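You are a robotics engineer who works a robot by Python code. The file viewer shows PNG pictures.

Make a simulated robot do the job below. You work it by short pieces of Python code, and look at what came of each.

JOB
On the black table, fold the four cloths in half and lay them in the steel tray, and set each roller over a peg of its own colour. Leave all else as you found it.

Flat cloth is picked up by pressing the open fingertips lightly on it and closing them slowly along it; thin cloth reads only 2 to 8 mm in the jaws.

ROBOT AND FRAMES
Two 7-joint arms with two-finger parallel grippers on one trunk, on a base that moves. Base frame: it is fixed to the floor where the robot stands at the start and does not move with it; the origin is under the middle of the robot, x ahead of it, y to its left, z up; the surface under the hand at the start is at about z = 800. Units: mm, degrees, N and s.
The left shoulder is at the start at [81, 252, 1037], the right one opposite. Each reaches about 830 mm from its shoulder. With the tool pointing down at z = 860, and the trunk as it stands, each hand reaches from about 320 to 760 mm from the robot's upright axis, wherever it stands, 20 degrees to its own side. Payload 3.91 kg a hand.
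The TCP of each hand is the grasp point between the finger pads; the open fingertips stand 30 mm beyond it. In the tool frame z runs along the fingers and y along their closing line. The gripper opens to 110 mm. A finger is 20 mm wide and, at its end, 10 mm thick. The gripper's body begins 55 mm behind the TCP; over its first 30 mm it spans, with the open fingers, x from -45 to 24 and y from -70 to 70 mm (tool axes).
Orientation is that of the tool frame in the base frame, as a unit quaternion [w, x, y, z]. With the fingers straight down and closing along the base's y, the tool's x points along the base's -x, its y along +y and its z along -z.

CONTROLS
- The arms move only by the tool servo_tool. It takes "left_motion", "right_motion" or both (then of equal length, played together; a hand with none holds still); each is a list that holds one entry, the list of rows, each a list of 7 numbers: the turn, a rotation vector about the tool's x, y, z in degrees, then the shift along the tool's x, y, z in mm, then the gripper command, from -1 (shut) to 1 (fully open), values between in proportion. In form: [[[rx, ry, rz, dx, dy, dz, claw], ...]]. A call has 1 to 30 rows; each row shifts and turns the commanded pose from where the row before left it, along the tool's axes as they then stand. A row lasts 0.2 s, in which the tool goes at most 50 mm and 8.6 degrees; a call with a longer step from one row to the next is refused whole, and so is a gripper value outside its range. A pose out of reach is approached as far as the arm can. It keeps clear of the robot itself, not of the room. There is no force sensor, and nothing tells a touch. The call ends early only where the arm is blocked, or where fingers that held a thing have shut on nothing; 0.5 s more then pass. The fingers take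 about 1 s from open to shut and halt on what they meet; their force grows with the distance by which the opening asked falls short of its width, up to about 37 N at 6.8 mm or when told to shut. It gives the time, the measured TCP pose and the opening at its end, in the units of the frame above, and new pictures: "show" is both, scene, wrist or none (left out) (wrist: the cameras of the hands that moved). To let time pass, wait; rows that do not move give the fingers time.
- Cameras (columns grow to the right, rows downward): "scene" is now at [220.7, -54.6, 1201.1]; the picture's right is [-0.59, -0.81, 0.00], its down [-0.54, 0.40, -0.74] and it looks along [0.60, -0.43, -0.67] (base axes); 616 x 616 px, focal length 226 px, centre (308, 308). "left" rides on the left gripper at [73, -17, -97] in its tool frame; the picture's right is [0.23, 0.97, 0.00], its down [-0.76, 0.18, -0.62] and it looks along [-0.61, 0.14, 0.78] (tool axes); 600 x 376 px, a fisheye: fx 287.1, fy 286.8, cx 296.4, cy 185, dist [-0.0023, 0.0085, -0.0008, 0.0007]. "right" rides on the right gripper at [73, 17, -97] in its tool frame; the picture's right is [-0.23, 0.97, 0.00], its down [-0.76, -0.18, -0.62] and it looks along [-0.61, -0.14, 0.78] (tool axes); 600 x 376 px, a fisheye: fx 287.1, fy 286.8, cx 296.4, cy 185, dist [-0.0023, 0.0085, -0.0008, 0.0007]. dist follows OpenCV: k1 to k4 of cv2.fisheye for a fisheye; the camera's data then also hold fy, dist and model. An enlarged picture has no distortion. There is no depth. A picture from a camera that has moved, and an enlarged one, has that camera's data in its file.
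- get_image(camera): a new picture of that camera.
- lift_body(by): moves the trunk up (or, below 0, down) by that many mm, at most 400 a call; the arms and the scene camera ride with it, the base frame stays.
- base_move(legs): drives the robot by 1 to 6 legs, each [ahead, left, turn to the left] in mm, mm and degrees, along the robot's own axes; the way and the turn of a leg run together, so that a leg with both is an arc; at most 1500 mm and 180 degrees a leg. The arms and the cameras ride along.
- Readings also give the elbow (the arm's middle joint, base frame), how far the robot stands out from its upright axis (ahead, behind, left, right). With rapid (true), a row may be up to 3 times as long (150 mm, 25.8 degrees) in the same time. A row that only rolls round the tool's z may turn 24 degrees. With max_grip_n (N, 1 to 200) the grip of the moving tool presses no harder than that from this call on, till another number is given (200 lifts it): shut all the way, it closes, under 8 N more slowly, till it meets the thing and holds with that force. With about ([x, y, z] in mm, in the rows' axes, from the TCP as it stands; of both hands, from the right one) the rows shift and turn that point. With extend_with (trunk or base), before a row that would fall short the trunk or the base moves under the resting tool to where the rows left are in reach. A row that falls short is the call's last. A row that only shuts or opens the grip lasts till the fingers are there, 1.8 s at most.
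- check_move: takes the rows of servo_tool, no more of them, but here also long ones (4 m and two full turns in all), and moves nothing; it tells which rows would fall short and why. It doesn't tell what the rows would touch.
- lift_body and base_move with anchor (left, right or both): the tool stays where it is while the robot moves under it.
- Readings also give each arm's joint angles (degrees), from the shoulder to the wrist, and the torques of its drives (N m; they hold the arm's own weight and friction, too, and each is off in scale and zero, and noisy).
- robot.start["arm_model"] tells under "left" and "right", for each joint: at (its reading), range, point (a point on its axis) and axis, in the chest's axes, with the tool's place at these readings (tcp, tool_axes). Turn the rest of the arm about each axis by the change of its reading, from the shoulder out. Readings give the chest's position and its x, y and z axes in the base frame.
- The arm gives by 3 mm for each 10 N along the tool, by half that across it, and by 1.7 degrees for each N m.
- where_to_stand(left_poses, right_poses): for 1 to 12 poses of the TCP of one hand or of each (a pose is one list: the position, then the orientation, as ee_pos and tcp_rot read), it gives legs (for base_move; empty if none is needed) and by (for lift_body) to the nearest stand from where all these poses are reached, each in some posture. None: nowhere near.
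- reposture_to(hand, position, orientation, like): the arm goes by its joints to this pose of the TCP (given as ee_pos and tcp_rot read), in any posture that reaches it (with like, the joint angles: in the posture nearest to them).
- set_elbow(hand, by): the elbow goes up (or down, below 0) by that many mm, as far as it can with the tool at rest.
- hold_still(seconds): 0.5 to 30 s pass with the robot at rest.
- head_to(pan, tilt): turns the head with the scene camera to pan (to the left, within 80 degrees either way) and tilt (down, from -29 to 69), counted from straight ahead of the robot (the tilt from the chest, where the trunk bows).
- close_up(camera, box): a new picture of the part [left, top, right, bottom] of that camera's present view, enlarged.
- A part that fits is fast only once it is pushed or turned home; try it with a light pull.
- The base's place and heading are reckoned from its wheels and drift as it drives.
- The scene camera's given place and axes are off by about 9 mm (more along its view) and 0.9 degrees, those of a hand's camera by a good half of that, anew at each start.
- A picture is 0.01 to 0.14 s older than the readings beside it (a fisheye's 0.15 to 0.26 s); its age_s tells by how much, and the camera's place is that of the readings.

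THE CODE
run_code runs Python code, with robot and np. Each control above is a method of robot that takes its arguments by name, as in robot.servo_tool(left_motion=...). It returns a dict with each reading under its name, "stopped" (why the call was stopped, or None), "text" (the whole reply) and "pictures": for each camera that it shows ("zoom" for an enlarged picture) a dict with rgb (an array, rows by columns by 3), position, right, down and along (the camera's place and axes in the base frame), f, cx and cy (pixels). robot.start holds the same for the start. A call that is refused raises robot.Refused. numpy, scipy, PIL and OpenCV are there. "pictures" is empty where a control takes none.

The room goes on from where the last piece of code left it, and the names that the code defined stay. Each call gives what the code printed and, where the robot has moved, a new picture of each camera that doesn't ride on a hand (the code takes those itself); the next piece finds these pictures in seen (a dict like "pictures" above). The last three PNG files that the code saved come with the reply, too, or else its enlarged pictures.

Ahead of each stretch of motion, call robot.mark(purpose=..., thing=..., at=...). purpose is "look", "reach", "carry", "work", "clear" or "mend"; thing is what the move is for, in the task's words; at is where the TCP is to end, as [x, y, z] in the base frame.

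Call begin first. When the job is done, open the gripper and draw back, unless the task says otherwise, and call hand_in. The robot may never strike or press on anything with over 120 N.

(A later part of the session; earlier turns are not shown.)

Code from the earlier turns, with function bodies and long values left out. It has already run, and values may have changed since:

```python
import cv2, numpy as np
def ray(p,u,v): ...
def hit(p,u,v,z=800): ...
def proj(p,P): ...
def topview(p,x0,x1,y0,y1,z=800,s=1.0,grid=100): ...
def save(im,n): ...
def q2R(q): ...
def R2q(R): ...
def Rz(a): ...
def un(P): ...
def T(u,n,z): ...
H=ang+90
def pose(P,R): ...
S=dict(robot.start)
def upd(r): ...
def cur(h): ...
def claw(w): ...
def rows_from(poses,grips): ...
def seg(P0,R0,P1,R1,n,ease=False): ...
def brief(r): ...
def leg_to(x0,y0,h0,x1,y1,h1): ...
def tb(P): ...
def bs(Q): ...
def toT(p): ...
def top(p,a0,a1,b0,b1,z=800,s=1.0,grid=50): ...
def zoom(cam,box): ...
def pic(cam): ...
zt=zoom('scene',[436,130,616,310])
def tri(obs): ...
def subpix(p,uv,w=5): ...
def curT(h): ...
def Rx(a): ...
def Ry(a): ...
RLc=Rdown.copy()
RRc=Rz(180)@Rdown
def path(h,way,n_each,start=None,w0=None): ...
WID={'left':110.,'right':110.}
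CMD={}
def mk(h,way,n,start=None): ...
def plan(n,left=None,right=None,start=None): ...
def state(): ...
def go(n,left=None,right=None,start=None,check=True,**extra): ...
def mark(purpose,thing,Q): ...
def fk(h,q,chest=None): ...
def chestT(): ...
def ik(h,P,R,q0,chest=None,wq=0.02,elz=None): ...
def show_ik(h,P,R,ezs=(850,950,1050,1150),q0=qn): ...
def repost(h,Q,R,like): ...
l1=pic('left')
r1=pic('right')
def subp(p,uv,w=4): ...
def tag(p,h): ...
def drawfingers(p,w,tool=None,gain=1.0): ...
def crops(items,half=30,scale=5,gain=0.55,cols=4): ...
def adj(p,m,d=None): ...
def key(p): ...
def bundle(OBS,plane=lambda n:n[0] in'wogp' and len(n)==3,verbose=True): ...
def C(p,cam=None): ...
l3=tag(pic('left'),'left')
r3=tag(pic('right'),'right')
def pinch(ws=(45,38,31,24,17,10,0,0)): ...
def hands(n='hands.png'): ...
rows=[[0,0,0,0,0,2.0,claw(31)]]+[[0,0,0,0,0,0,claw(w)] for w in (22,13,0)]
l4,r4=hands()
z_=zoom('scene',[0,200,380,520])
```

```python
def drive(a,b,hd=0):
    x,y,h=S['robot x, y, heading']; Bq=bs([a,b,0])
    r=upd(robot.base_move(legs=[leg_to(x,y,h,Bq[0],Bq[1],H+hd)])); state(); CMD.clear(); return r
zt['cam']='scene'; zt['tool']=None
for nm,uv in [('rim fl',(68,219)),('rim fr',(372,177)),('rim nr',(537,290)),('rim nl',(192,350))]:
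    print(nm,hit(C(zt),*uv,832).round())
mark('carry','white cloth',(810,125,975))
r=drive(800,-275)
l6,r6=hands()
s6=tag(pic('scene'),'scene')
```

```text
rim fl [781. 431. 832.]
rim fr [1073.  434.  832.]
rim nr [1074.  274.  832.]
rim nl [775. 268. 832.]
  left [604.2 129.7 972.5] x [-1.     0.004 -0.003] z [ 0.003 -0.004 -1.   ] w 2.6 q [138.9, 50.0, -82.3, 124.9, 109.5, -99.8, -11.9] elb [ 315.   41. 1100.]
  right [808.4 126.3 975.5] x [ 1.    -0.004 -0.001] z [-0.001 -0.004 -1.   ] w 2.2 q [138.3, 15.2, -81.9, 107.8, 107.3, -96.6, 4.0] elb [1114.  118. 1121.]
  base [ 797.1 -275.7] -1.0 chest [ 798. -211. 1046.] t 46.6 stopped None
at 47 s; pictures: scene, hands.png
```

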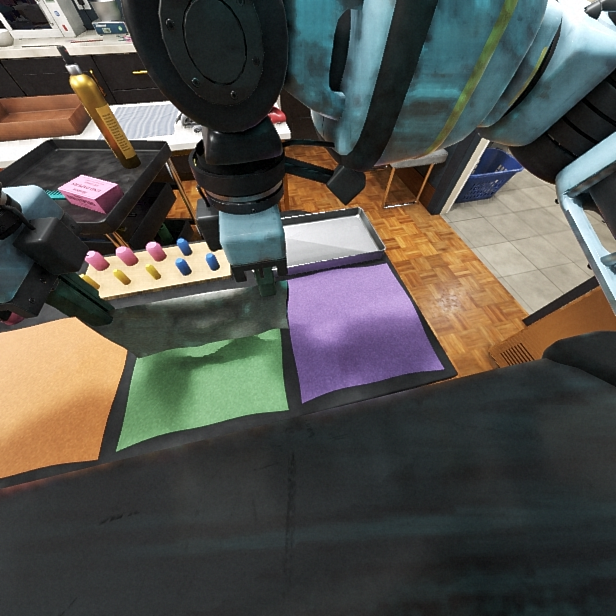

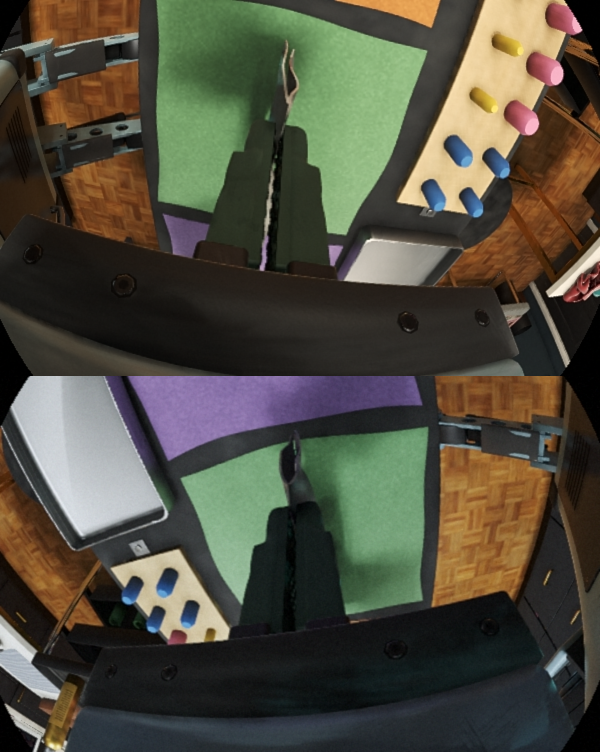

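```python
zs6=tag(zoom('scene',[270,190,470,410]),'scene'); zr6=tag(zoom('right',[0,0,230,230]),'right'); zl6=tag(zoom('left',[330,0,600,300]),'left')
save(np.hstack([zs6['rgb'][:600,:600],zr6['rgb']]),'a.png')
save(np.vstack([top(C(zs6),740,1100,220,470,z=832,s=0.6),top(C(r6),740,1100,220,470,z=832,s=0.6)]),'b.png')
save(np.vstack([top(C(s6),400,1100,-30,470,z=802,s=1),top(C(r6),400,1100,-30,470,z=802,s=1),top(C(l6),400,1100,-30,470,z=802,s=1)]),'top.png')
print(zs6['rgb'].shape,zr6['rgb'].shape)
```

```text
(616, 616, 3) (600, 600, 3)
at 47 s; pictures: a.png, b.png, top.png
```

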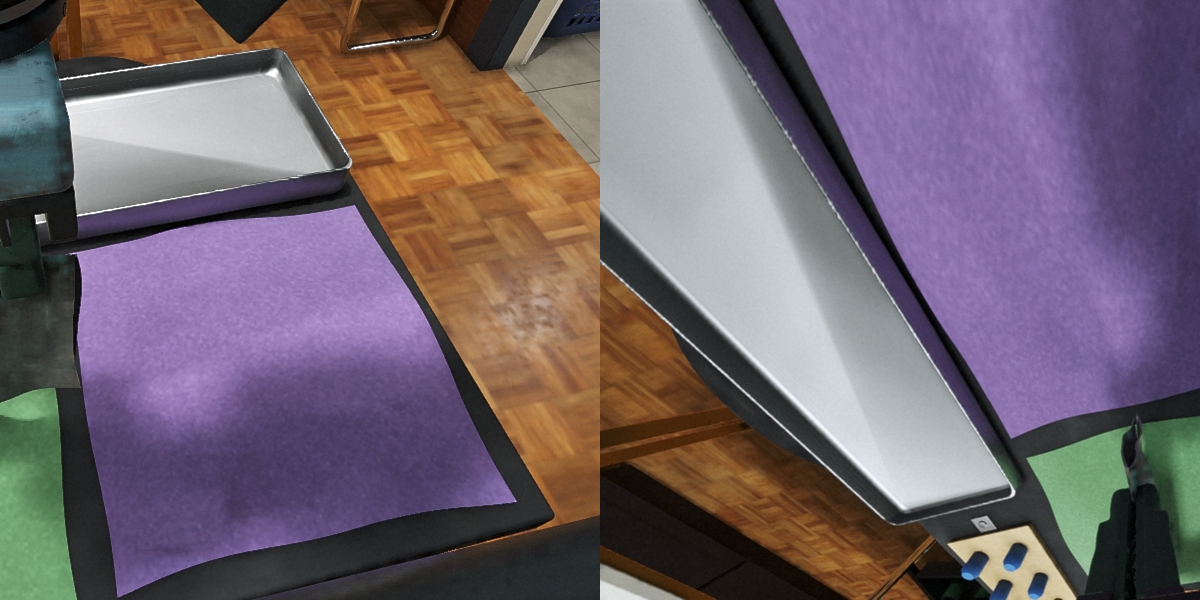

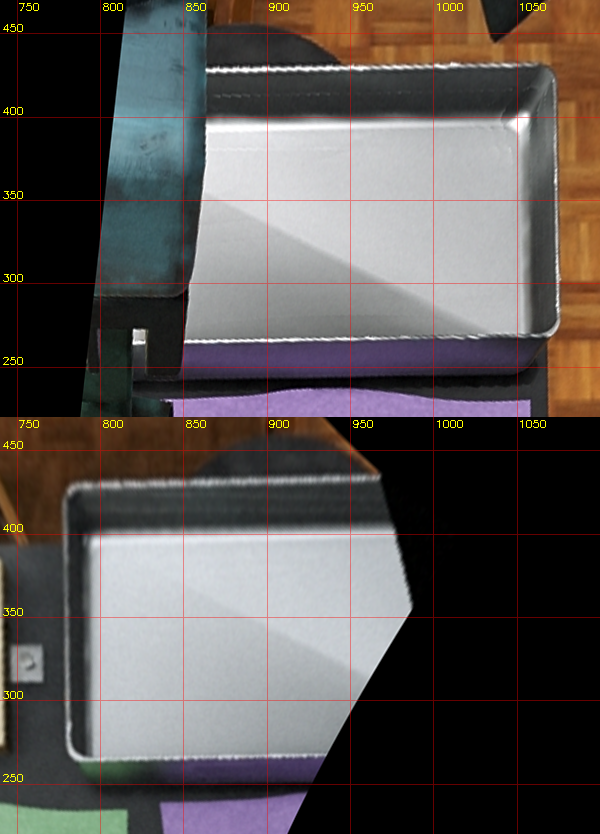

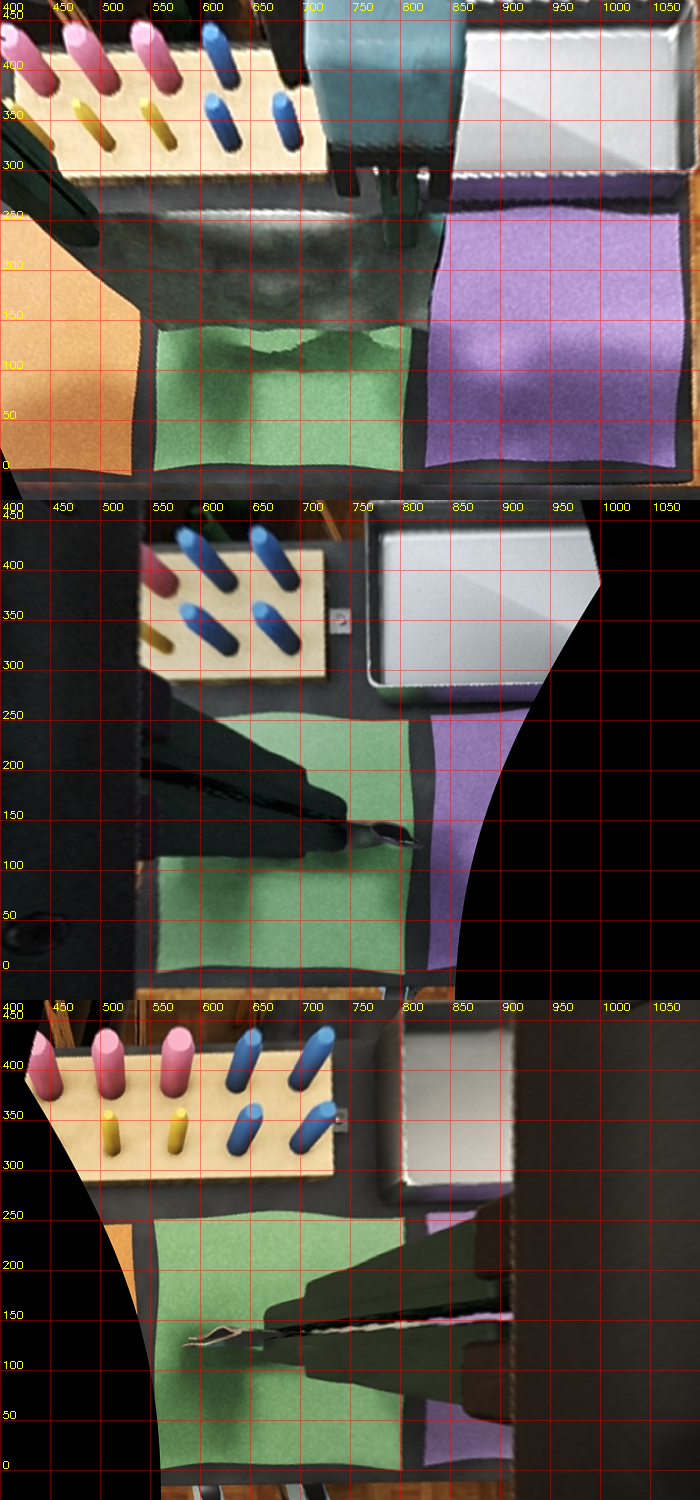

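```python
def toolpt(p,uv,x=10):
    q=C(p); P,R=p['tool']; o=R.T@(q['position']-P); d=R.T@ray(q,*uv); return (o+d*(x-o[0])/d[0]).round(1)
for uv in[(246,132),(243,152),(231,153),(204,242),(194,245),(306,135),(308,166),(321,169),(329,265),(338,268)]: print(uv,toolpt(l4,uv))
for zz in(822,827,832):
    print(zz,'near rim: right',hit(C(zr6),800-600,132,zz).round(1),hit(C(zr6),950-600,377,zz).round(1),'scene',hit(C(zs6),200,192.5,zz).round(1),hit(C(zs6),80,213,zz).round(1),'far rim',hit(C(zr6),750-600,398,zz).round(1),hit(C(zs6),150,65.5,zz).round(1))
Z0={'left':800.7,'right':804.0}
def tipway(pts,ac,half,skew=0.9):
    """pts: (b,h,tilt,width[,a centre]) of the fingertips -> ways of both hands"""
    out={}
    for h,s,R0 in(('left',-1,RLc),('right',1,RRc)):
        w=[]
        for p in pts:
            R=Rx(p[2])@R0; a_=p[4] if len(p)>4 else ac
            tip=np.array([a_+s*half,p[0]+s*half*np.radians(skew),Z0[h]+p[1]])
            w.append((tip-30*R[:,2],R,p[3]))
        out[h]=w
    return out
over=[(190,150,8,0,850),(300,150,18,0,922),(417,128,25,0)]
lay=[(419,111,25,0),(407,104,25,0),(391,92,25,0),(374,77,25,0),(357,60,25,0),(339,42,25,0),(322,24,25,0),(311,13,25,0)]
w=tipway(over+lay,928,102)
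print(robot.check_move(**plan([5,4,5]+[1]*8,**w))['text'])
```

```text
(246, 132) [ 10.  -13.2  15.4]
(243, 152) [ 10.  -12.1   0.6]
(231, 153) [ 10.  -16.1  -1.4]
(204, 242) [ 10.  -15.8 -41.5]
(194, 245) [ 10.  -17.9 -43. ]
(306, 135) [10.  11.4 23. ]
(308, 166) [10.  11.4 -0.4]
(321, 169) [10.  16.2 -0.7]
(329, 265) [ 10.   15.4 -42.5]
(338, 268) [ 10.   17.7 -43.1]
822 near rim: right [1008.3  267.8  822. ] [890.3 266.5 822. ] scene [950.6 277.2 822. ] [854.2 276.3 822. ] far rim [918. 447. 822.] [950.4 444.  822. ]
827 near rim: right [1005.7  264.6  827. ] [890.1 263.3 827. ] scene [948.7 272.5 827. ] [853.7 271.6 827. ] far rim [917.3 440.2 827. ] [948.6 437.  827. ]
832 near rim: right [1003.2  261.4  832. ] [889.9 260.1 832. ] scene [946.9 267.8 832. ] [853.2 266.9 832. ] far rim [916.5 433.3 832. ] [946.7 430.  832. ]
every row is in reach
at 47 s; pictures: scene
```

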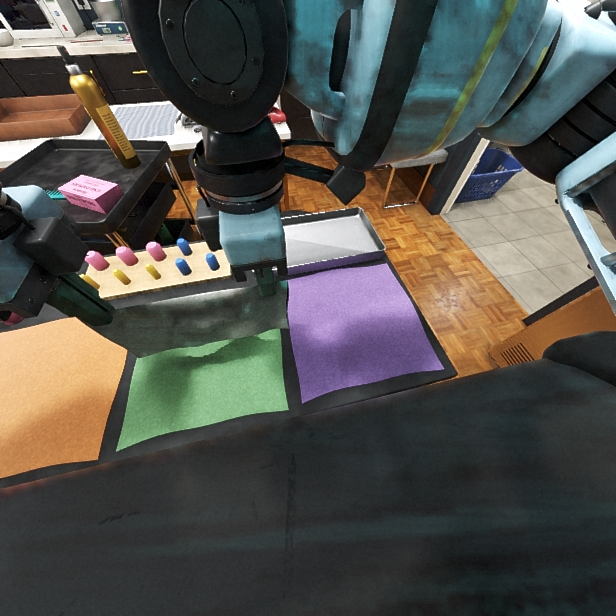

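```python
w=tipway(over,928,102)
mark('carry','white cloth',w['right'][-1][0])
r=go([6,4,5],**w)
l7,r7=hands()
z_=zoom('scene',[200,150,420,370]); save(z_['rgb'],'a.png')
```

```text
left [826.7 402.1 956.5] x [-1.    -0.003 -0.003] z [ 0.001  0.425 -0.905] w 2.6 q [135.8, 0.0, -93.2, 57.0, 80.4, -80.6, -30.7] elb [ 582.  135. 1102.]
  right [1030.8  405.5  959.1] x [ 1.     0.    -0.002] z [-0.002  0.422 -0.906] w 2.2 q [131.7, 34.5, -85.7, 78.6, 77.6, -81.5, -46.4] elb [1219.   87. 1077.]
  base [ 797.4 -275.8] -1.0 chest [ 798. -211. 1046.] t 50.7 stopped None
at 51 s; pictures: scene, hands.png, a.png
```

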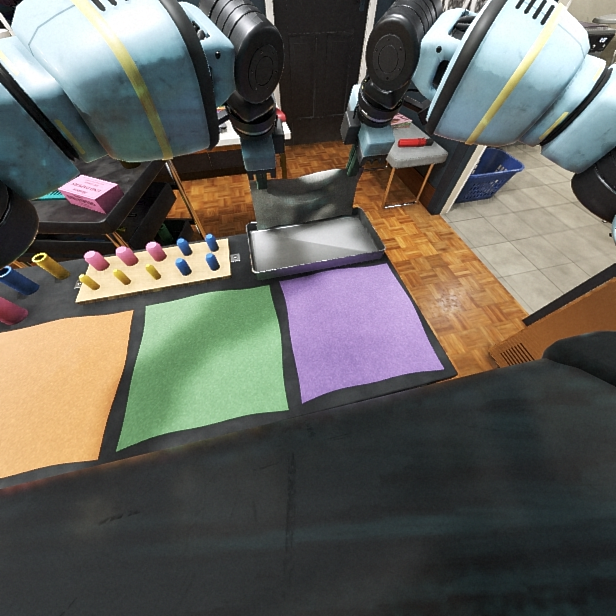

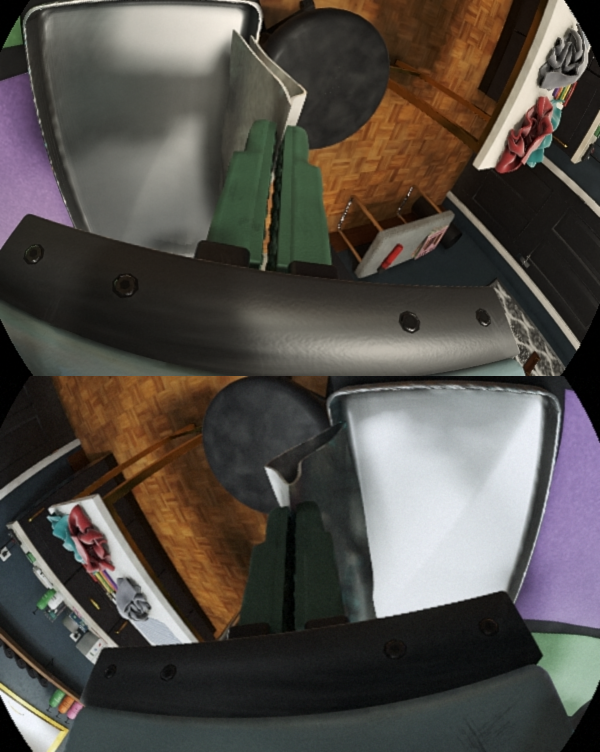

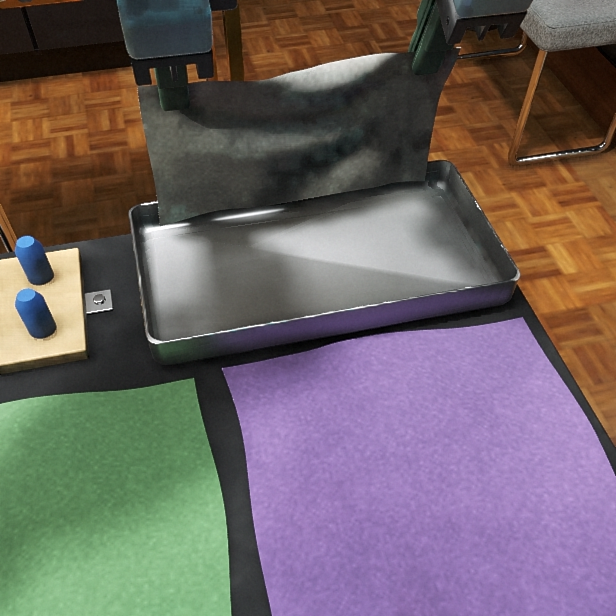

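```python
z_['cam']='scene'; z_['tool']=None
print(tri([(C(z_),(162,224)),(C(l7),(233,30))]),tri([(C(z_),(425,181)),(C(r7),(345,48))]))
save(np.vstack([top(C(l7),740,1100,220,470,z=832,s=0.7),top(C(r7),740,1100,220,470,z=832,s=0.7),top(C(z_),740,1100,220,470,z=832,s=0.7)]),'top.png')
```

```text
(array([800.02501837, 419.0180968 , 813.72757416]), [2.1, 2.1]) (array([1049.27683081,  423.88509079,  817.11901584]), [0.3, 0.3])
at 51 s; pictures: top.png
```

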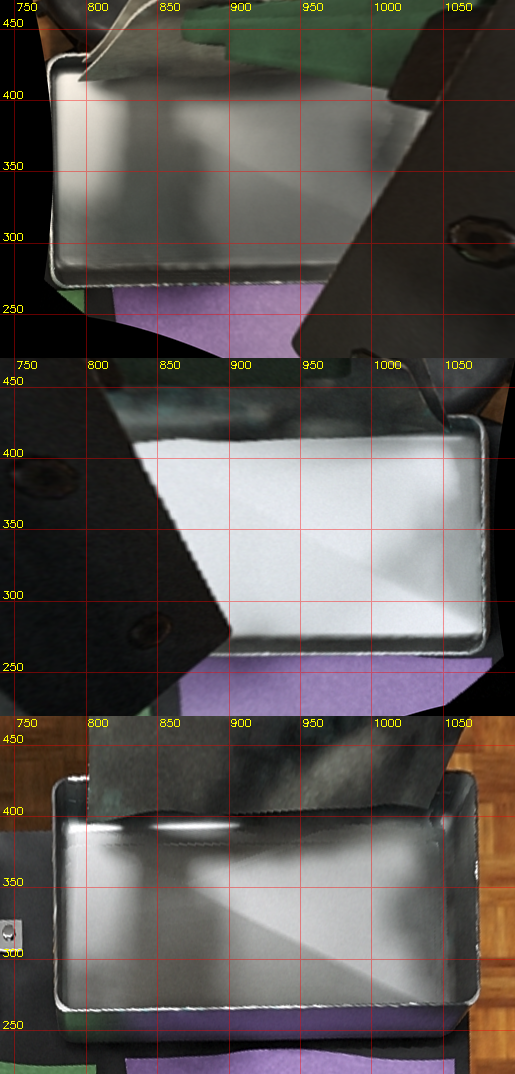

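```python
lay=[(414,117,25,0),(405,107,25,0),(391,94,25,0),(374,78,25,0),(357,61,25,0),(339,43,25,0),(322,25,25,0),(310,13,25,0)]
w=tipway(lay,929,102)
mark('carry','white cloth',w['right'][-1][0])
r=go([2,1,1,1,1,1,1,2],**w)
l8,r8=hands()
z_=tag(zoom('scene',[200,150,420,370]),'scene'); save(z_['rgb'],'a.png')
```

```text
left [825.9 295.2 841. ] x [-1.     0.006 -0.002] z [ 0.004  0.419 -0.908] w 2.6 q [129.4, 9.1, -99.9, 90.8, 70.3, -78.1, -3.9] elb [ 529.  142. 1059.]
  right [1031.4  298.5  843.7] x [ 1.    -0.002  0.   ] z [ 0.001  0.421 -0.907] w 2.2 q [122.4, 48.3, -91.0, 109.8, 66.1, -76.6, -26.4] elb [1284.   42. 1026.]
  base [ 797.4 -275.7] -1.0 chest [ 798. -211. 1044.] t 53.6 stopped None
at 54 s; pictures: scene, hands.png, a.png
```

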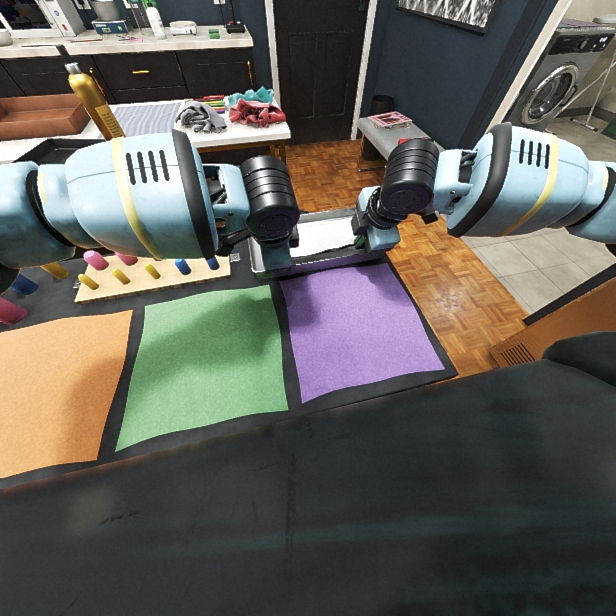

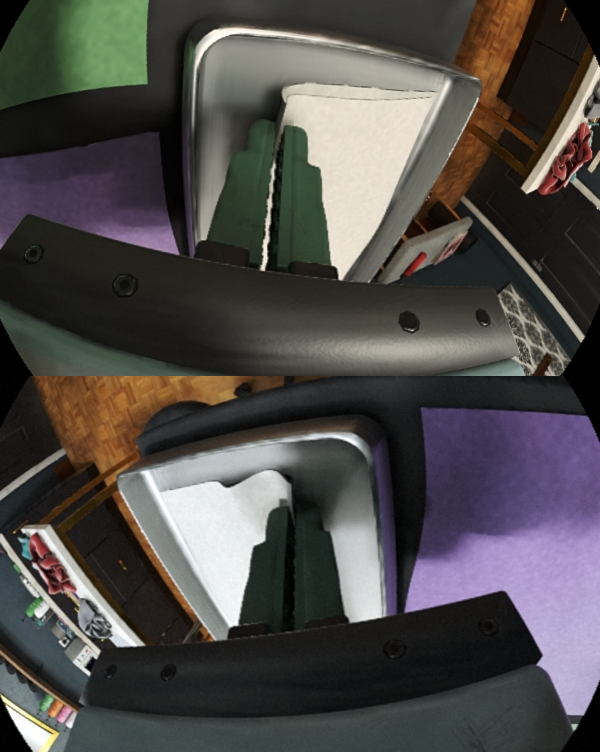

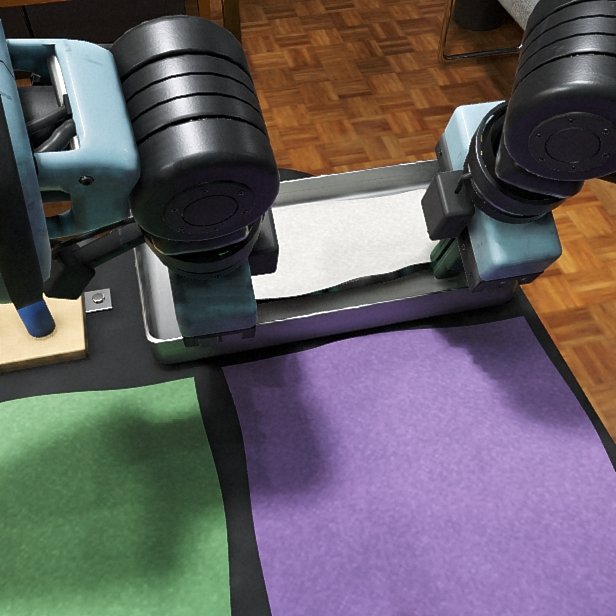

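```python
save(np.hstack([top(C(l8),760,930,240,460,z=806,s=0.4,grid=25),top(C(r8),930,1100,240,460,z=806,s=0.4,grid=25)]),'top.png')
a=zoom('left',[230,10,500,230]); b=zoom('right',[100,20,370,240]); save(np.hstack([a['rgb'],b['rgb']]),'a.png')
```

```text
at 54 s; pictures: top.png, a.png
```

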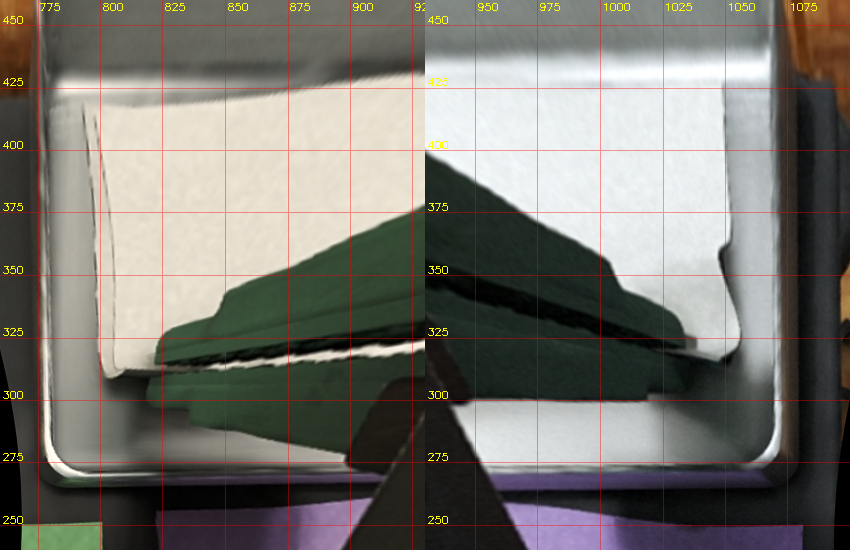

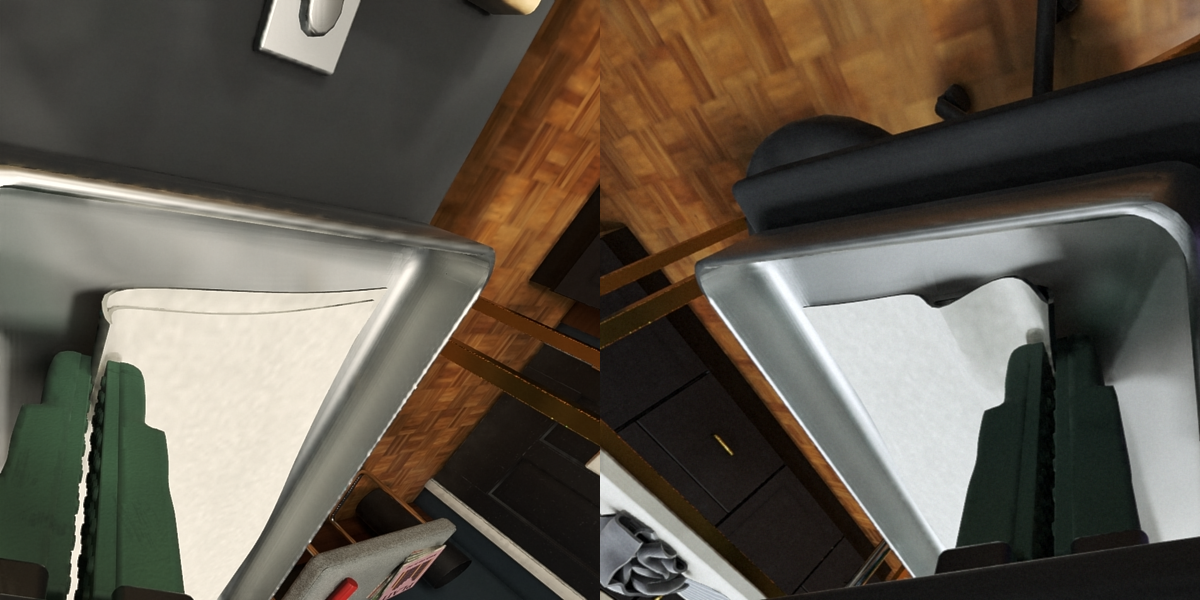

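```python
w=tipway([(306,13,25,0),(306,14,25,15),(306,15,25,15),(297,42,25,16),(275,75,20,26)],929,102)
mark('clear','white cloth',w['right'][-1][0])
r=go([1,2,1,2,2],**w)
mark('reach','purple cloth',(1054,129,885))
r=go([4,3],left=[((848,165,905),Rx(6)@RLc,48),((853,129,885),RLc,52)],right=[((1049,167,908),Rx(6)@RRc,48),((1054,129,888),RRc,52)])
l9,r9=hands()
z_=tag(zoom('scene',[200,150,420,370]),'scene'); save(z_['rgb'],'a.png')
save(np.hstack([top(C(l9),760,1100,-30,460,z=803,s=0.7),top(C(r9),760,1100,-30,460,z=803,s=0.7)]),'top.png')
```

```text
left [827.9 263.3 903.9] x [-1.    -0.004  0.004] z [-0.006  0.345 -0.939] w 25.9 q [134.7, 9.6, -94.5, 93.7, 80.3, -85.2, -4.1] elb [ 526.  138. 1095.]
  right [1030.3  266.5  907.3] x [ 1.    -0.    -0.001] z [-0.001  0.346 -0.938] w 25.6 q [128.1, 49.7, -86.2, 113.2, 77.4, -86.0, -27.4] elb [1289.   34. 1054.]
  base [ 797.4 -275.7] -1.0 chest [ 799. -211. 1045.] t 56.1 stopped None
  left [852.5 128.7 885.1] x [-1.     0.001  0.002] z [-0.002 -0.002 -1.   ] w 50.9 q [130.0, 6.5, -89.3, 103.4, 96.4, -90.0, 7.9] elb [ 544.  142. 1072.]
  right [1054.4  128.6  888.9] x [1.    0.004 0.   ] z [ 0.  0. -1.] w 50.6 q [128.0, 60.1, -86.1, 129.0, 96.4, -94.5, -21.9] elb [1328.  -12. 1051.]
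  base [ 797.4 -275.7] -1.0 chest [ 798. -211. 1046.] t 58.0 stopped None
at 58 s; pictures: scene, hands.png, a.png, top.png
```

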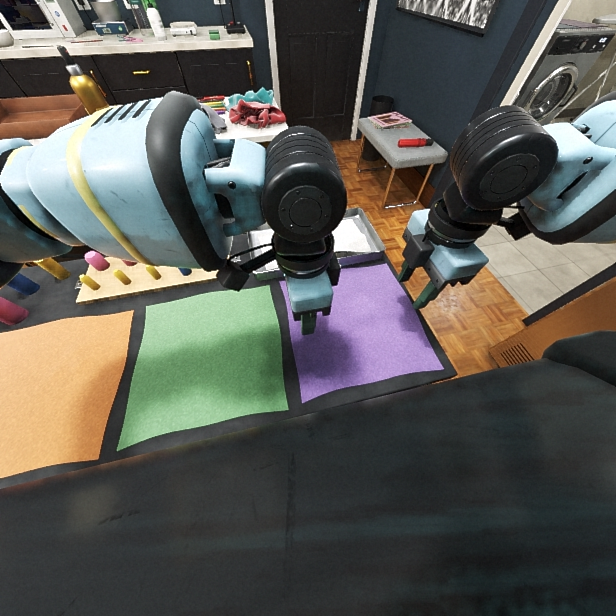

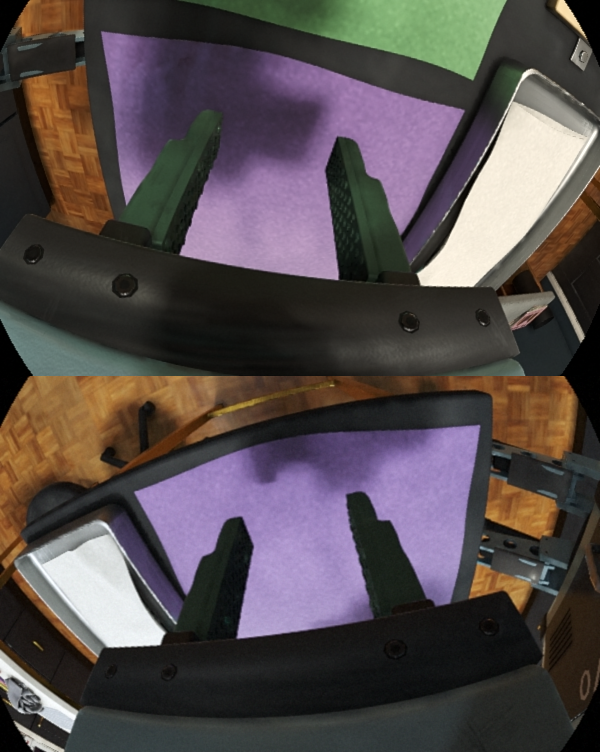

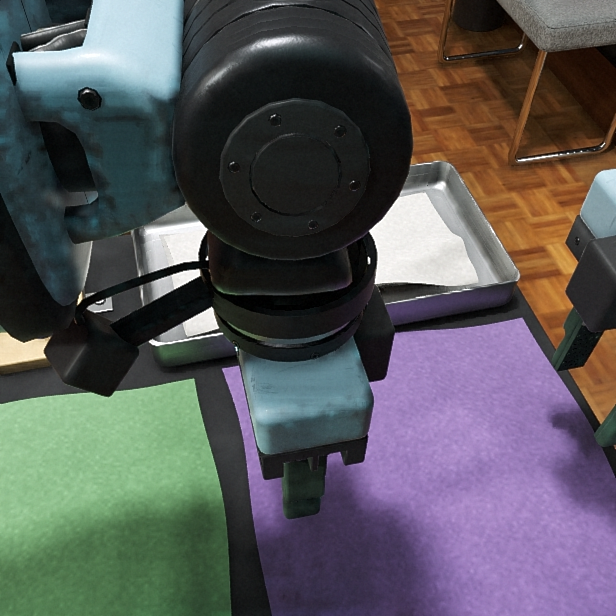

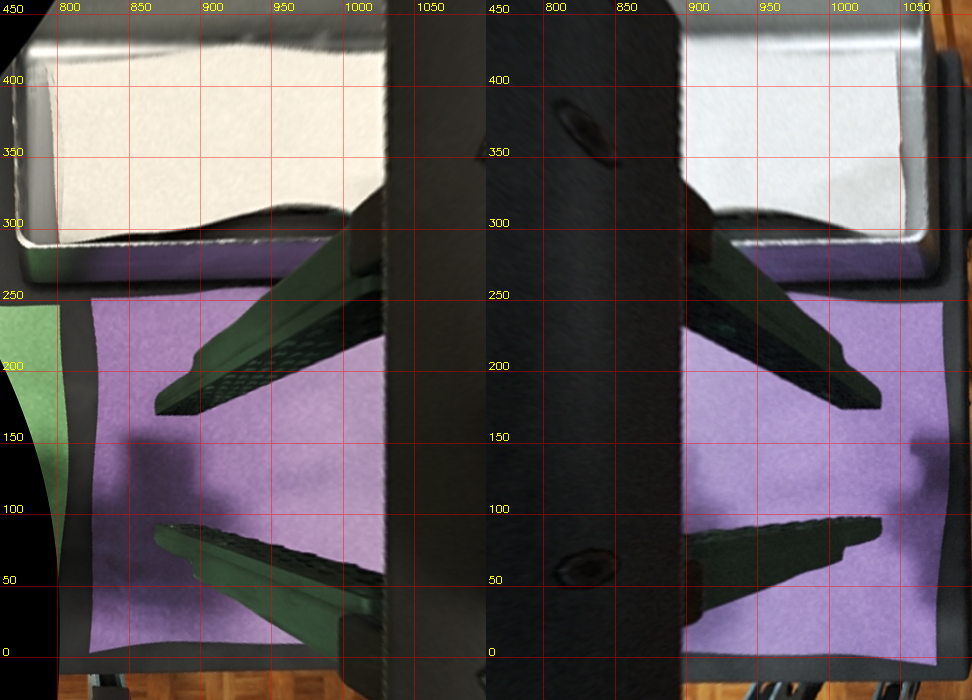

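```python
def corners(p,uvs,z): return [hit(C(p),*subp(p,uv),z).round(1) for uv in uvs]
print(corners(l9,[(102,31),(464,111)],801.5),corners(r9,[(479,49),(134,115)],805))
def press_pinch(name,L,R_,zl_=828.7,zr_=832.8):
    mark('reach',name,(R_[0],R_[1],zr_))
    go([2,3],left=[((L[0],L[1],zl_+13),RLc,52),((L[0],L[1],zl_),RLc,52)],right=[((R_[0],R_[1],zr_+13),RRc,52),((R_[0],R_[1],zr_),RRc,52)])
    dl=curT('left')[0][2]-zl_; dr=curT('right')[0][2]-zr_; print('press',round(dl,1),round(dr,1))
    return dl,dr
def close_slow(name,el=0,er=0):
    mark('work',name,curT('right')[0])
    ws=[52,46,40,34,28,22,17,12,0,0,0]
    mkrows=lambda e:[[0,0,0,0,0,(e if i==0 else 0)+0.06,claw(w)] for i,w in enumerate(ws)]
    r=upd(robot.servo_tool(left_motion=[mkrows(el)],right_motion=[mkrows(er)])); WID['left']=WID['right']=0.; state(); return r
dl,dr=press_pinch('purple cloth',(851,127.3),(1057,122))
if 1.2<dl<5 and 1.2<dr<5: close_slow('purple cloth')
l10,r10=hands()
```

```text
[array([822.3,   2.1, 801.5]), array([823.9, 252.8, 801.5])] [array([1075.7,   -4.1,  805. ]), array([1080.2,  247.1,  805. ])]
  left [851.7 127.2 831.4] x [-1.     0.001  0.002] z [-0.002  0.002 -1.   ] w 50.9 q [125.8, 6.4, -94.4, 104.2, 90.9, -85.6, 8.6] elb [ 544.  144. 1045.]
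  right [1057.1  121.8  835.2] x [1.    0.001 0.002] z [ 0.002  0.002 -1.   ] w 50.6 q [121.3, 61.4, -89.4, 130.9, 88.0, -89.7, -21.6] elb [1331.  -18. 1028.]
  base [ 797.4 -275.7] -1.0 chest [ 798. -212. 1047.] t 59.2 stopped None
press 2.7 2.4
  left [852.1 127.5 831.5] x [-1.     0.001 -0.008] z [ 0.008  0.002 -1.   ] w 2.9 q [125.6, 6.7, -94.2, 104.2, 90.7, -85.3, 8.5] elb [ 544.  143. 1044.]
  right [1056.2  121.8  835. ] x [ 1.    -0.002  0.002] z [ 0.002  0.    -1.   ] w 2.9 q [121.2, 61.3, -89.3, 130.9, 87.9, -89.7, -21.1] elb [1331.  -17. 1028.]
  base [ 797.4 -275.7] -1.0 chest [ 798. -212. 1047.] t 66.8 stopped None
at 67 s; pictures: scene, hands.png
```

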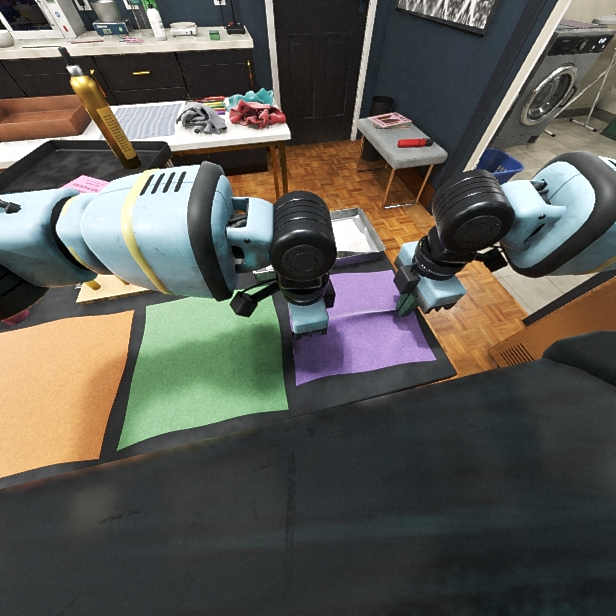

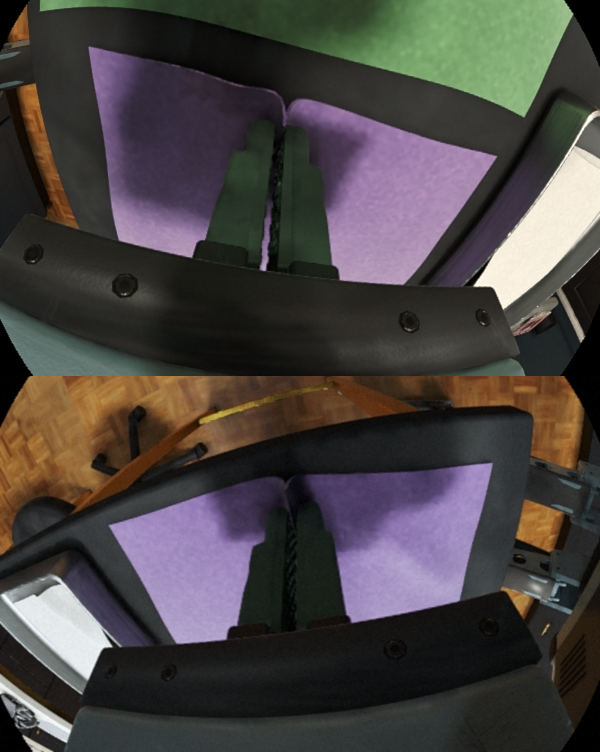

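```python
print(corners(l10,[(88,46),(497,156)],801.5),corners(r10,[(492,87),(107,149)],805))
over=[(126,50,0,0,954),(135,125,2,0,952),(200,152,10,0,943),(305,152,18,0,932),(412,131,25,0)]
w=tipway(over,929,102.5)
w['left'][0]=(np.array([852,127.5,881.]),RLc,0); w['right'][0]=(np.array([1056.5,122.5,884.5]),RRc,0)
mark('work','purple cloth',w['right'][1][0])
r=go([2,3],left=w['left'][:2],right=w['right'][:2])
l11,r11=hands('b.png')
mark('carry','purple cloth',w['right'][-1][0])
if S['left_width']>1.2 and S['right_width']>1.2 and not S['stopped']:
    r=go([3,4,5],left=w['left'][2:],right=w['right'][2:])
l12,r12=hands()
z_=tag(zoom('scene',[200,150,420,370]),'scene'); save(z_['rgb'],'a.png')
```

```text
[array([818.2,  31.7, 801.5]), array([828.8, 247. , 801.5])] [array([1071.4,   15.4,  805. ]), array([1082.9,  228.5,  805. ])]
  left [849.7 132.9 952.3] x [-1.     0.     0.006] z [-0.006  0.029 -1.   ] w 2.6 q [136.7, 6.6, -84.4, 101.3, 102.4, -94.8, 6.8] elb [ 544.  135. 1112.]
  right [1054.5  136.3  955.8] x [ 1.    -0.002  0.   ] z [ 0.     0.029 -1.   ] w 2.9 q [135.0, 58.4, -81.3, 125.4, 104.0, -100.6, -22.1] elb [1322.   -8. 1078.]
  base [ 797.4 -275.7] -1.0 chest [ 798. -211. 1045.] t 68.3 stopped None
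  left [826.3 397.9 959.5] x [-1.     0.004  0.   ] z [ 0.001  0.421 -0.907] w 2.6 q [134.7, 0.6, -90.6, 58.5, 78.2, -82.4, -30.6] elb [ 579.  137. 1098.]
  right [1031.3  400.7  962.4] x [1.    0.002 0.001] z [-0.     0.423 -0.906] w 2.9 q [131.7, 35.1, -85.3, 80.1, 77.4, -82.2, -45.8] elb [1222.   85. 1078.]
  base [ 797.4 -275.7] -1.0 chest [ 799. -211. 1047.] t 71.3 stopped None
at 72 s; pictures: scene, b.png, hands.png, a.png
```

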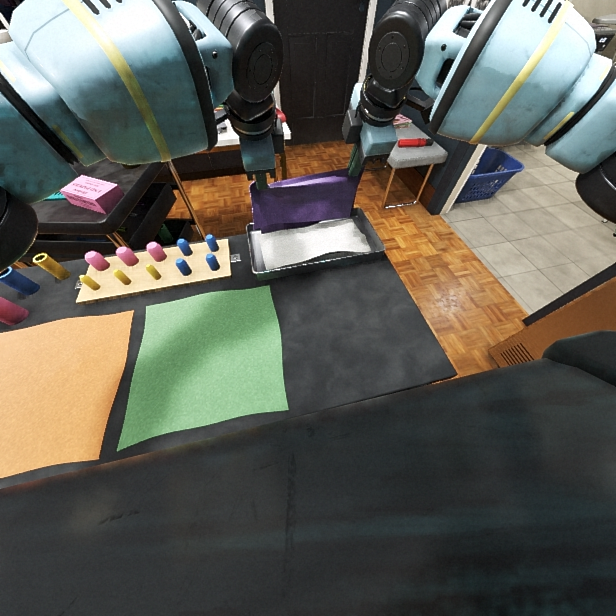

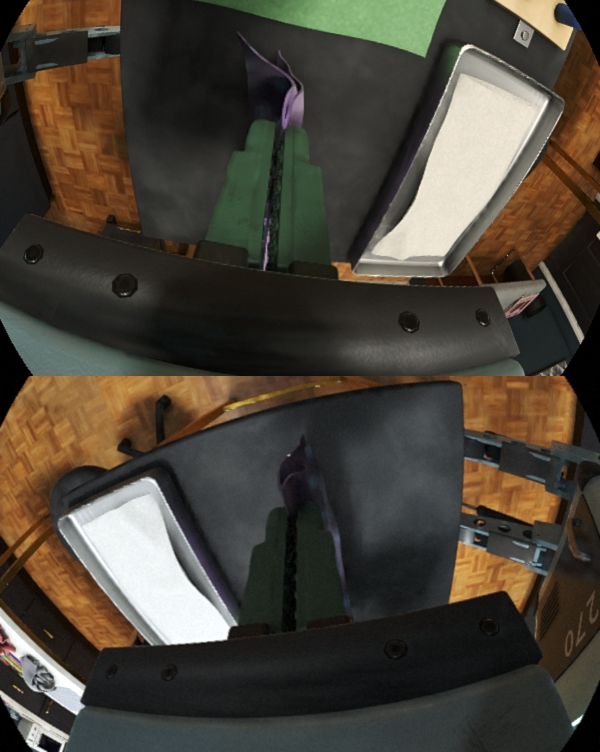

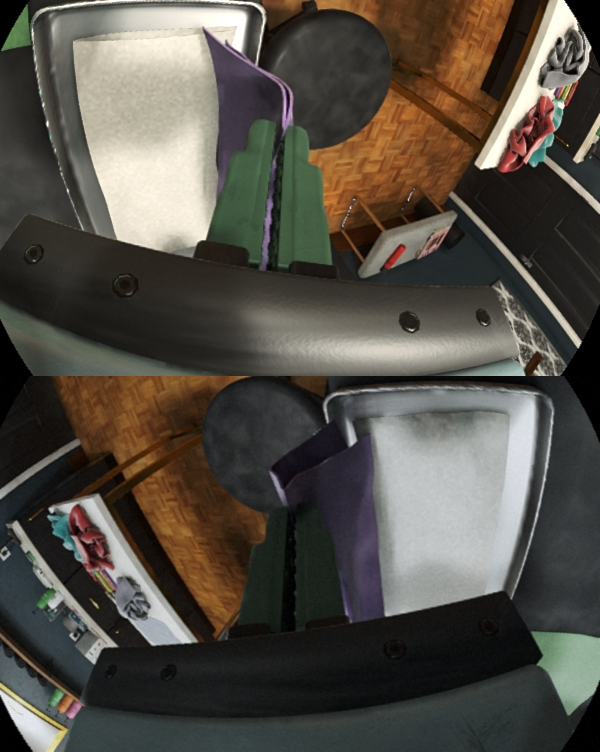

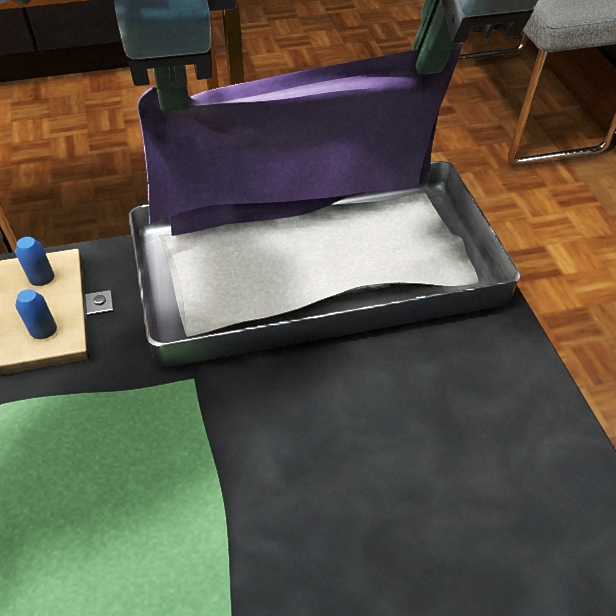

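```python
zl12=tag(zoom('left',[180,0,330,150]),'left'); zr12=tag(zoom('right',[250,20,400,170]),'right')
zs12=tag(zoom('scene',[235,160,375,250]),'scene')
save(np.hstack([zl12['rgb'],zr12['rgb']]),'a.png'); save(np.clip(255*(zs12['rgb']/255.)**0.6,0,255).astype(np.uint8),'b.png')
for a,b in[((150,205),(204,27)),((150,205),(225,43)),((171,235),(204,27)),((171,235),(225,43))]:
    X,e=tri([(C(z_),a),(C(l12),b)]); print(a,b,X.round(1),e)
```

```text
(150, 205) (204, 27) [793.2 385.3 859.2] [4.0, 4.0]
(150, 205) (225, 43) [798.4 400.2 850.6] [2.1, 2.1]
(171, 235) (204, 27) [801.9 391.8 821.8] [6.7, 6.7]
(171, 235) (225, 43) [808.7 410.7 809.3] [0.7, 0.7]
at 73 s; pictures: a.png, b.png
```

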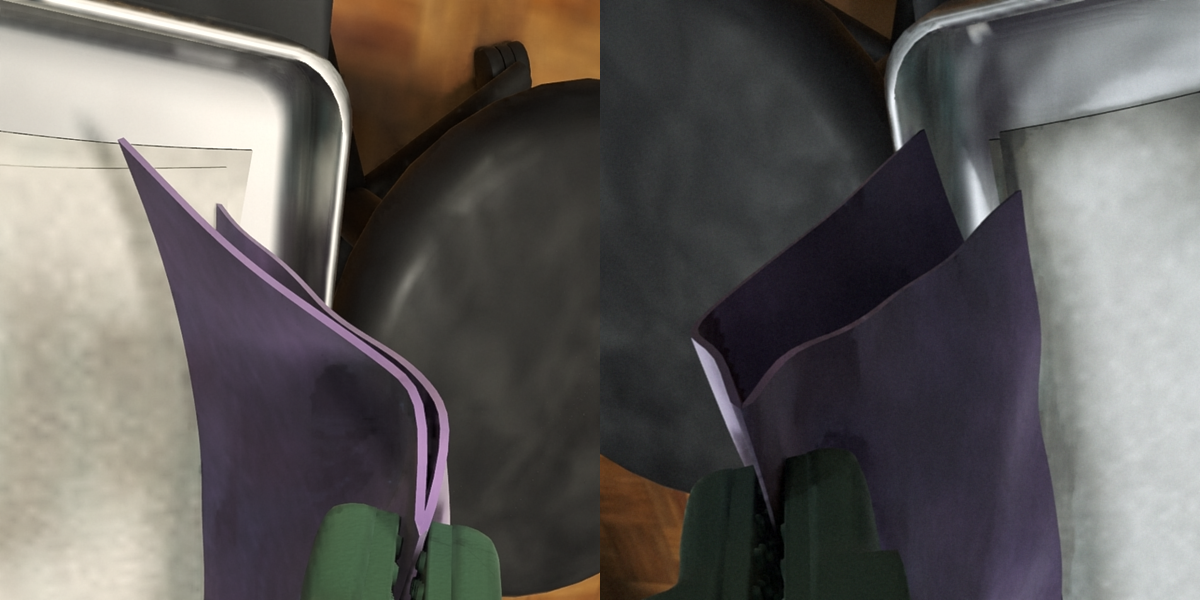

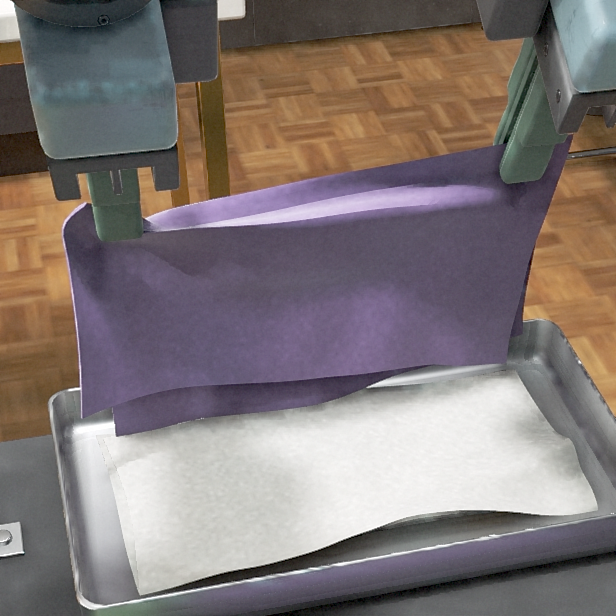

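```python
def tipT(h):
    P,R=curT(h); return P+30*R[:,2]
for nm,a,p,b in[('near L',(82,419),zl12,(122,139)),('far L',(116,436),zl12,(218,204)),('near R',(506,364),zr12,(419,190)),('far R',(522,334),zr12,(323,130))]:
    X,e=tri([(C(zs12),a),(C(p),b)]); print(nm,X.round(1),e,'from tip',(X-tipT(p['cam'])).round(1))
```

```text
near L [792.5 385.6 841.6] [1.1, 1.1] from tip [-33.9 -24.9 -90.7]
far L [807.4 411.5 807.2] [1.3, 1.3] from tip [ -18.9    1.  -125.1]
near R [1040.   408.2  820.2] [1.7, 1.7] from tip [   8.8   -5.1 -115. ]
far R [1055.7  426.7  825. ] [2.0, 2.0] from tip [  24.4   13.4 -110.2]
at 73 s; pictures: none, as the robot has not moved
```

```python
def tipw(h,pts):
    R0=RLc if h=='left' else RRc; w=[]
    for a_,b_,h_,t_,w_ in pts:
        R=Rx(t_)@R0; w.append((np.array([a_,b_,Z0[h]+h_])-30*R[:,2],R,w_))
    return w
cp,cR=chestT()
for da,db in[(0,0),(60,0),(60,25),(100,25),(100,45)]:
    out=[]
    for t_ in(0,-8,-15,-22):
        es=[]
        for h,a_,b_ in(('left',832,383),('right',1036,398)):
            P,R,_=tipw(h,[(a_,b_,15,t_,0)])[0]
            q,e,el=ik(h,P,R,np.array(S[h+'_joint angles']),chest=(cp+[da,db,0],cR),wq=0.005); es.append((round(e,1),round(q[3])))
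        out.append((t_,es))
    print(da,db,out)
def und(p,look,up,f=300,n=600):
    look=np.array(look,float); look/=np.linalg.norm(look); rt=np.cross(look,up); rt/=np.linalg.norm(rt); dn=np.cross(look,rt)
    u_,v_=np.meshgrid(np.arange(n)-n/2,np.arange(n)-n/2)
    D=look+u_[...,None]/f*rt+v_[...,None]/f*dn
    uv=np.nan_to_num(proj(p,p['position']+100*D),nan=-10).astype(np.float32)
    return dict(rgb=cv2.remap(np.ascontiguousarray(p['rgb']),uv[...,0],uv[...,1],cv2.INTER_CUBIC),position=p['position'],right=rt,down=dn,along=look,f=f,cx=n/2,cy=n/2)
ua=und(C(l1),(0.6,-0.8,-0.8),(0,0,1),f=450); ub=und(C(r1),(-0.3,-0.8,-0.8),(0,0,1),f=450)
save(np.clip(255*(np.hstack([ua['rgb'],ub['rgb']])/255.)**0.6,0,255).astype(np.uint8),'a.png')
```

```text
0 0 [(0, [(np.float64(0.0), 21), (np.float64(0.0), 54)]), (-8, [(np.float64(11.2), 11), (np.float64(0.0), 36)]), (-15, [(np.float64(22.2), 11), (np.float64(5.0), 11)]), (-22, [(np.float64(33.1), 11), (np.float64(17.2), 11)])]
60 0 [(0, [(np.float64(0.0), 44), (np.float64(0.0), 52)]), (-8, [(np.float64(0.7), 11), (np.float64(0.0), 32)]), (-15, [(np.float64(12.0), 11), (np.float64(6.9), 11)]), (-22, [(np.float64(23.4), 11), (np.float64(19.0), 11)])]
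60 25 [(0, [(np.float64(0.0), 56), (np.float64(0.0), 63)]), (-8, [(np.float64(0.0), 41), (np.float64(0.0), 49)]), (-15, [(np.float64(1.3), 11), (np.float64(0.0), 31)]), (-22, [(np.float64(12.6), 11), (np.float64(7.4), 11)])]
100 25 [(0, [(np.float64(0.0), 62), (np.float64(0.0), 61)]), (-8, [(np.float64(0.0), 49), (np.float64(0.0), 46)]), (-15, [(np.float64(0.0), 31), (np.float64(0.0), 23)]), (-22, [(np.float64(6.9), 11), (np.float64(10.1), 11)])]
100 45 [(0, [(np.float64(0.0), 70), (np.float64(0.0), 68)]), (-8, [(np.float64(0.0), 58), (np.float64(0.0), 56)]), (-15, [(np.float64(0.0), 45), (np.float64(0.0), 42)]), (-22, [(np.float64(0.0), 25), (np.float64(0.7), 11)])]
at 73 s; pictures: a.png
```

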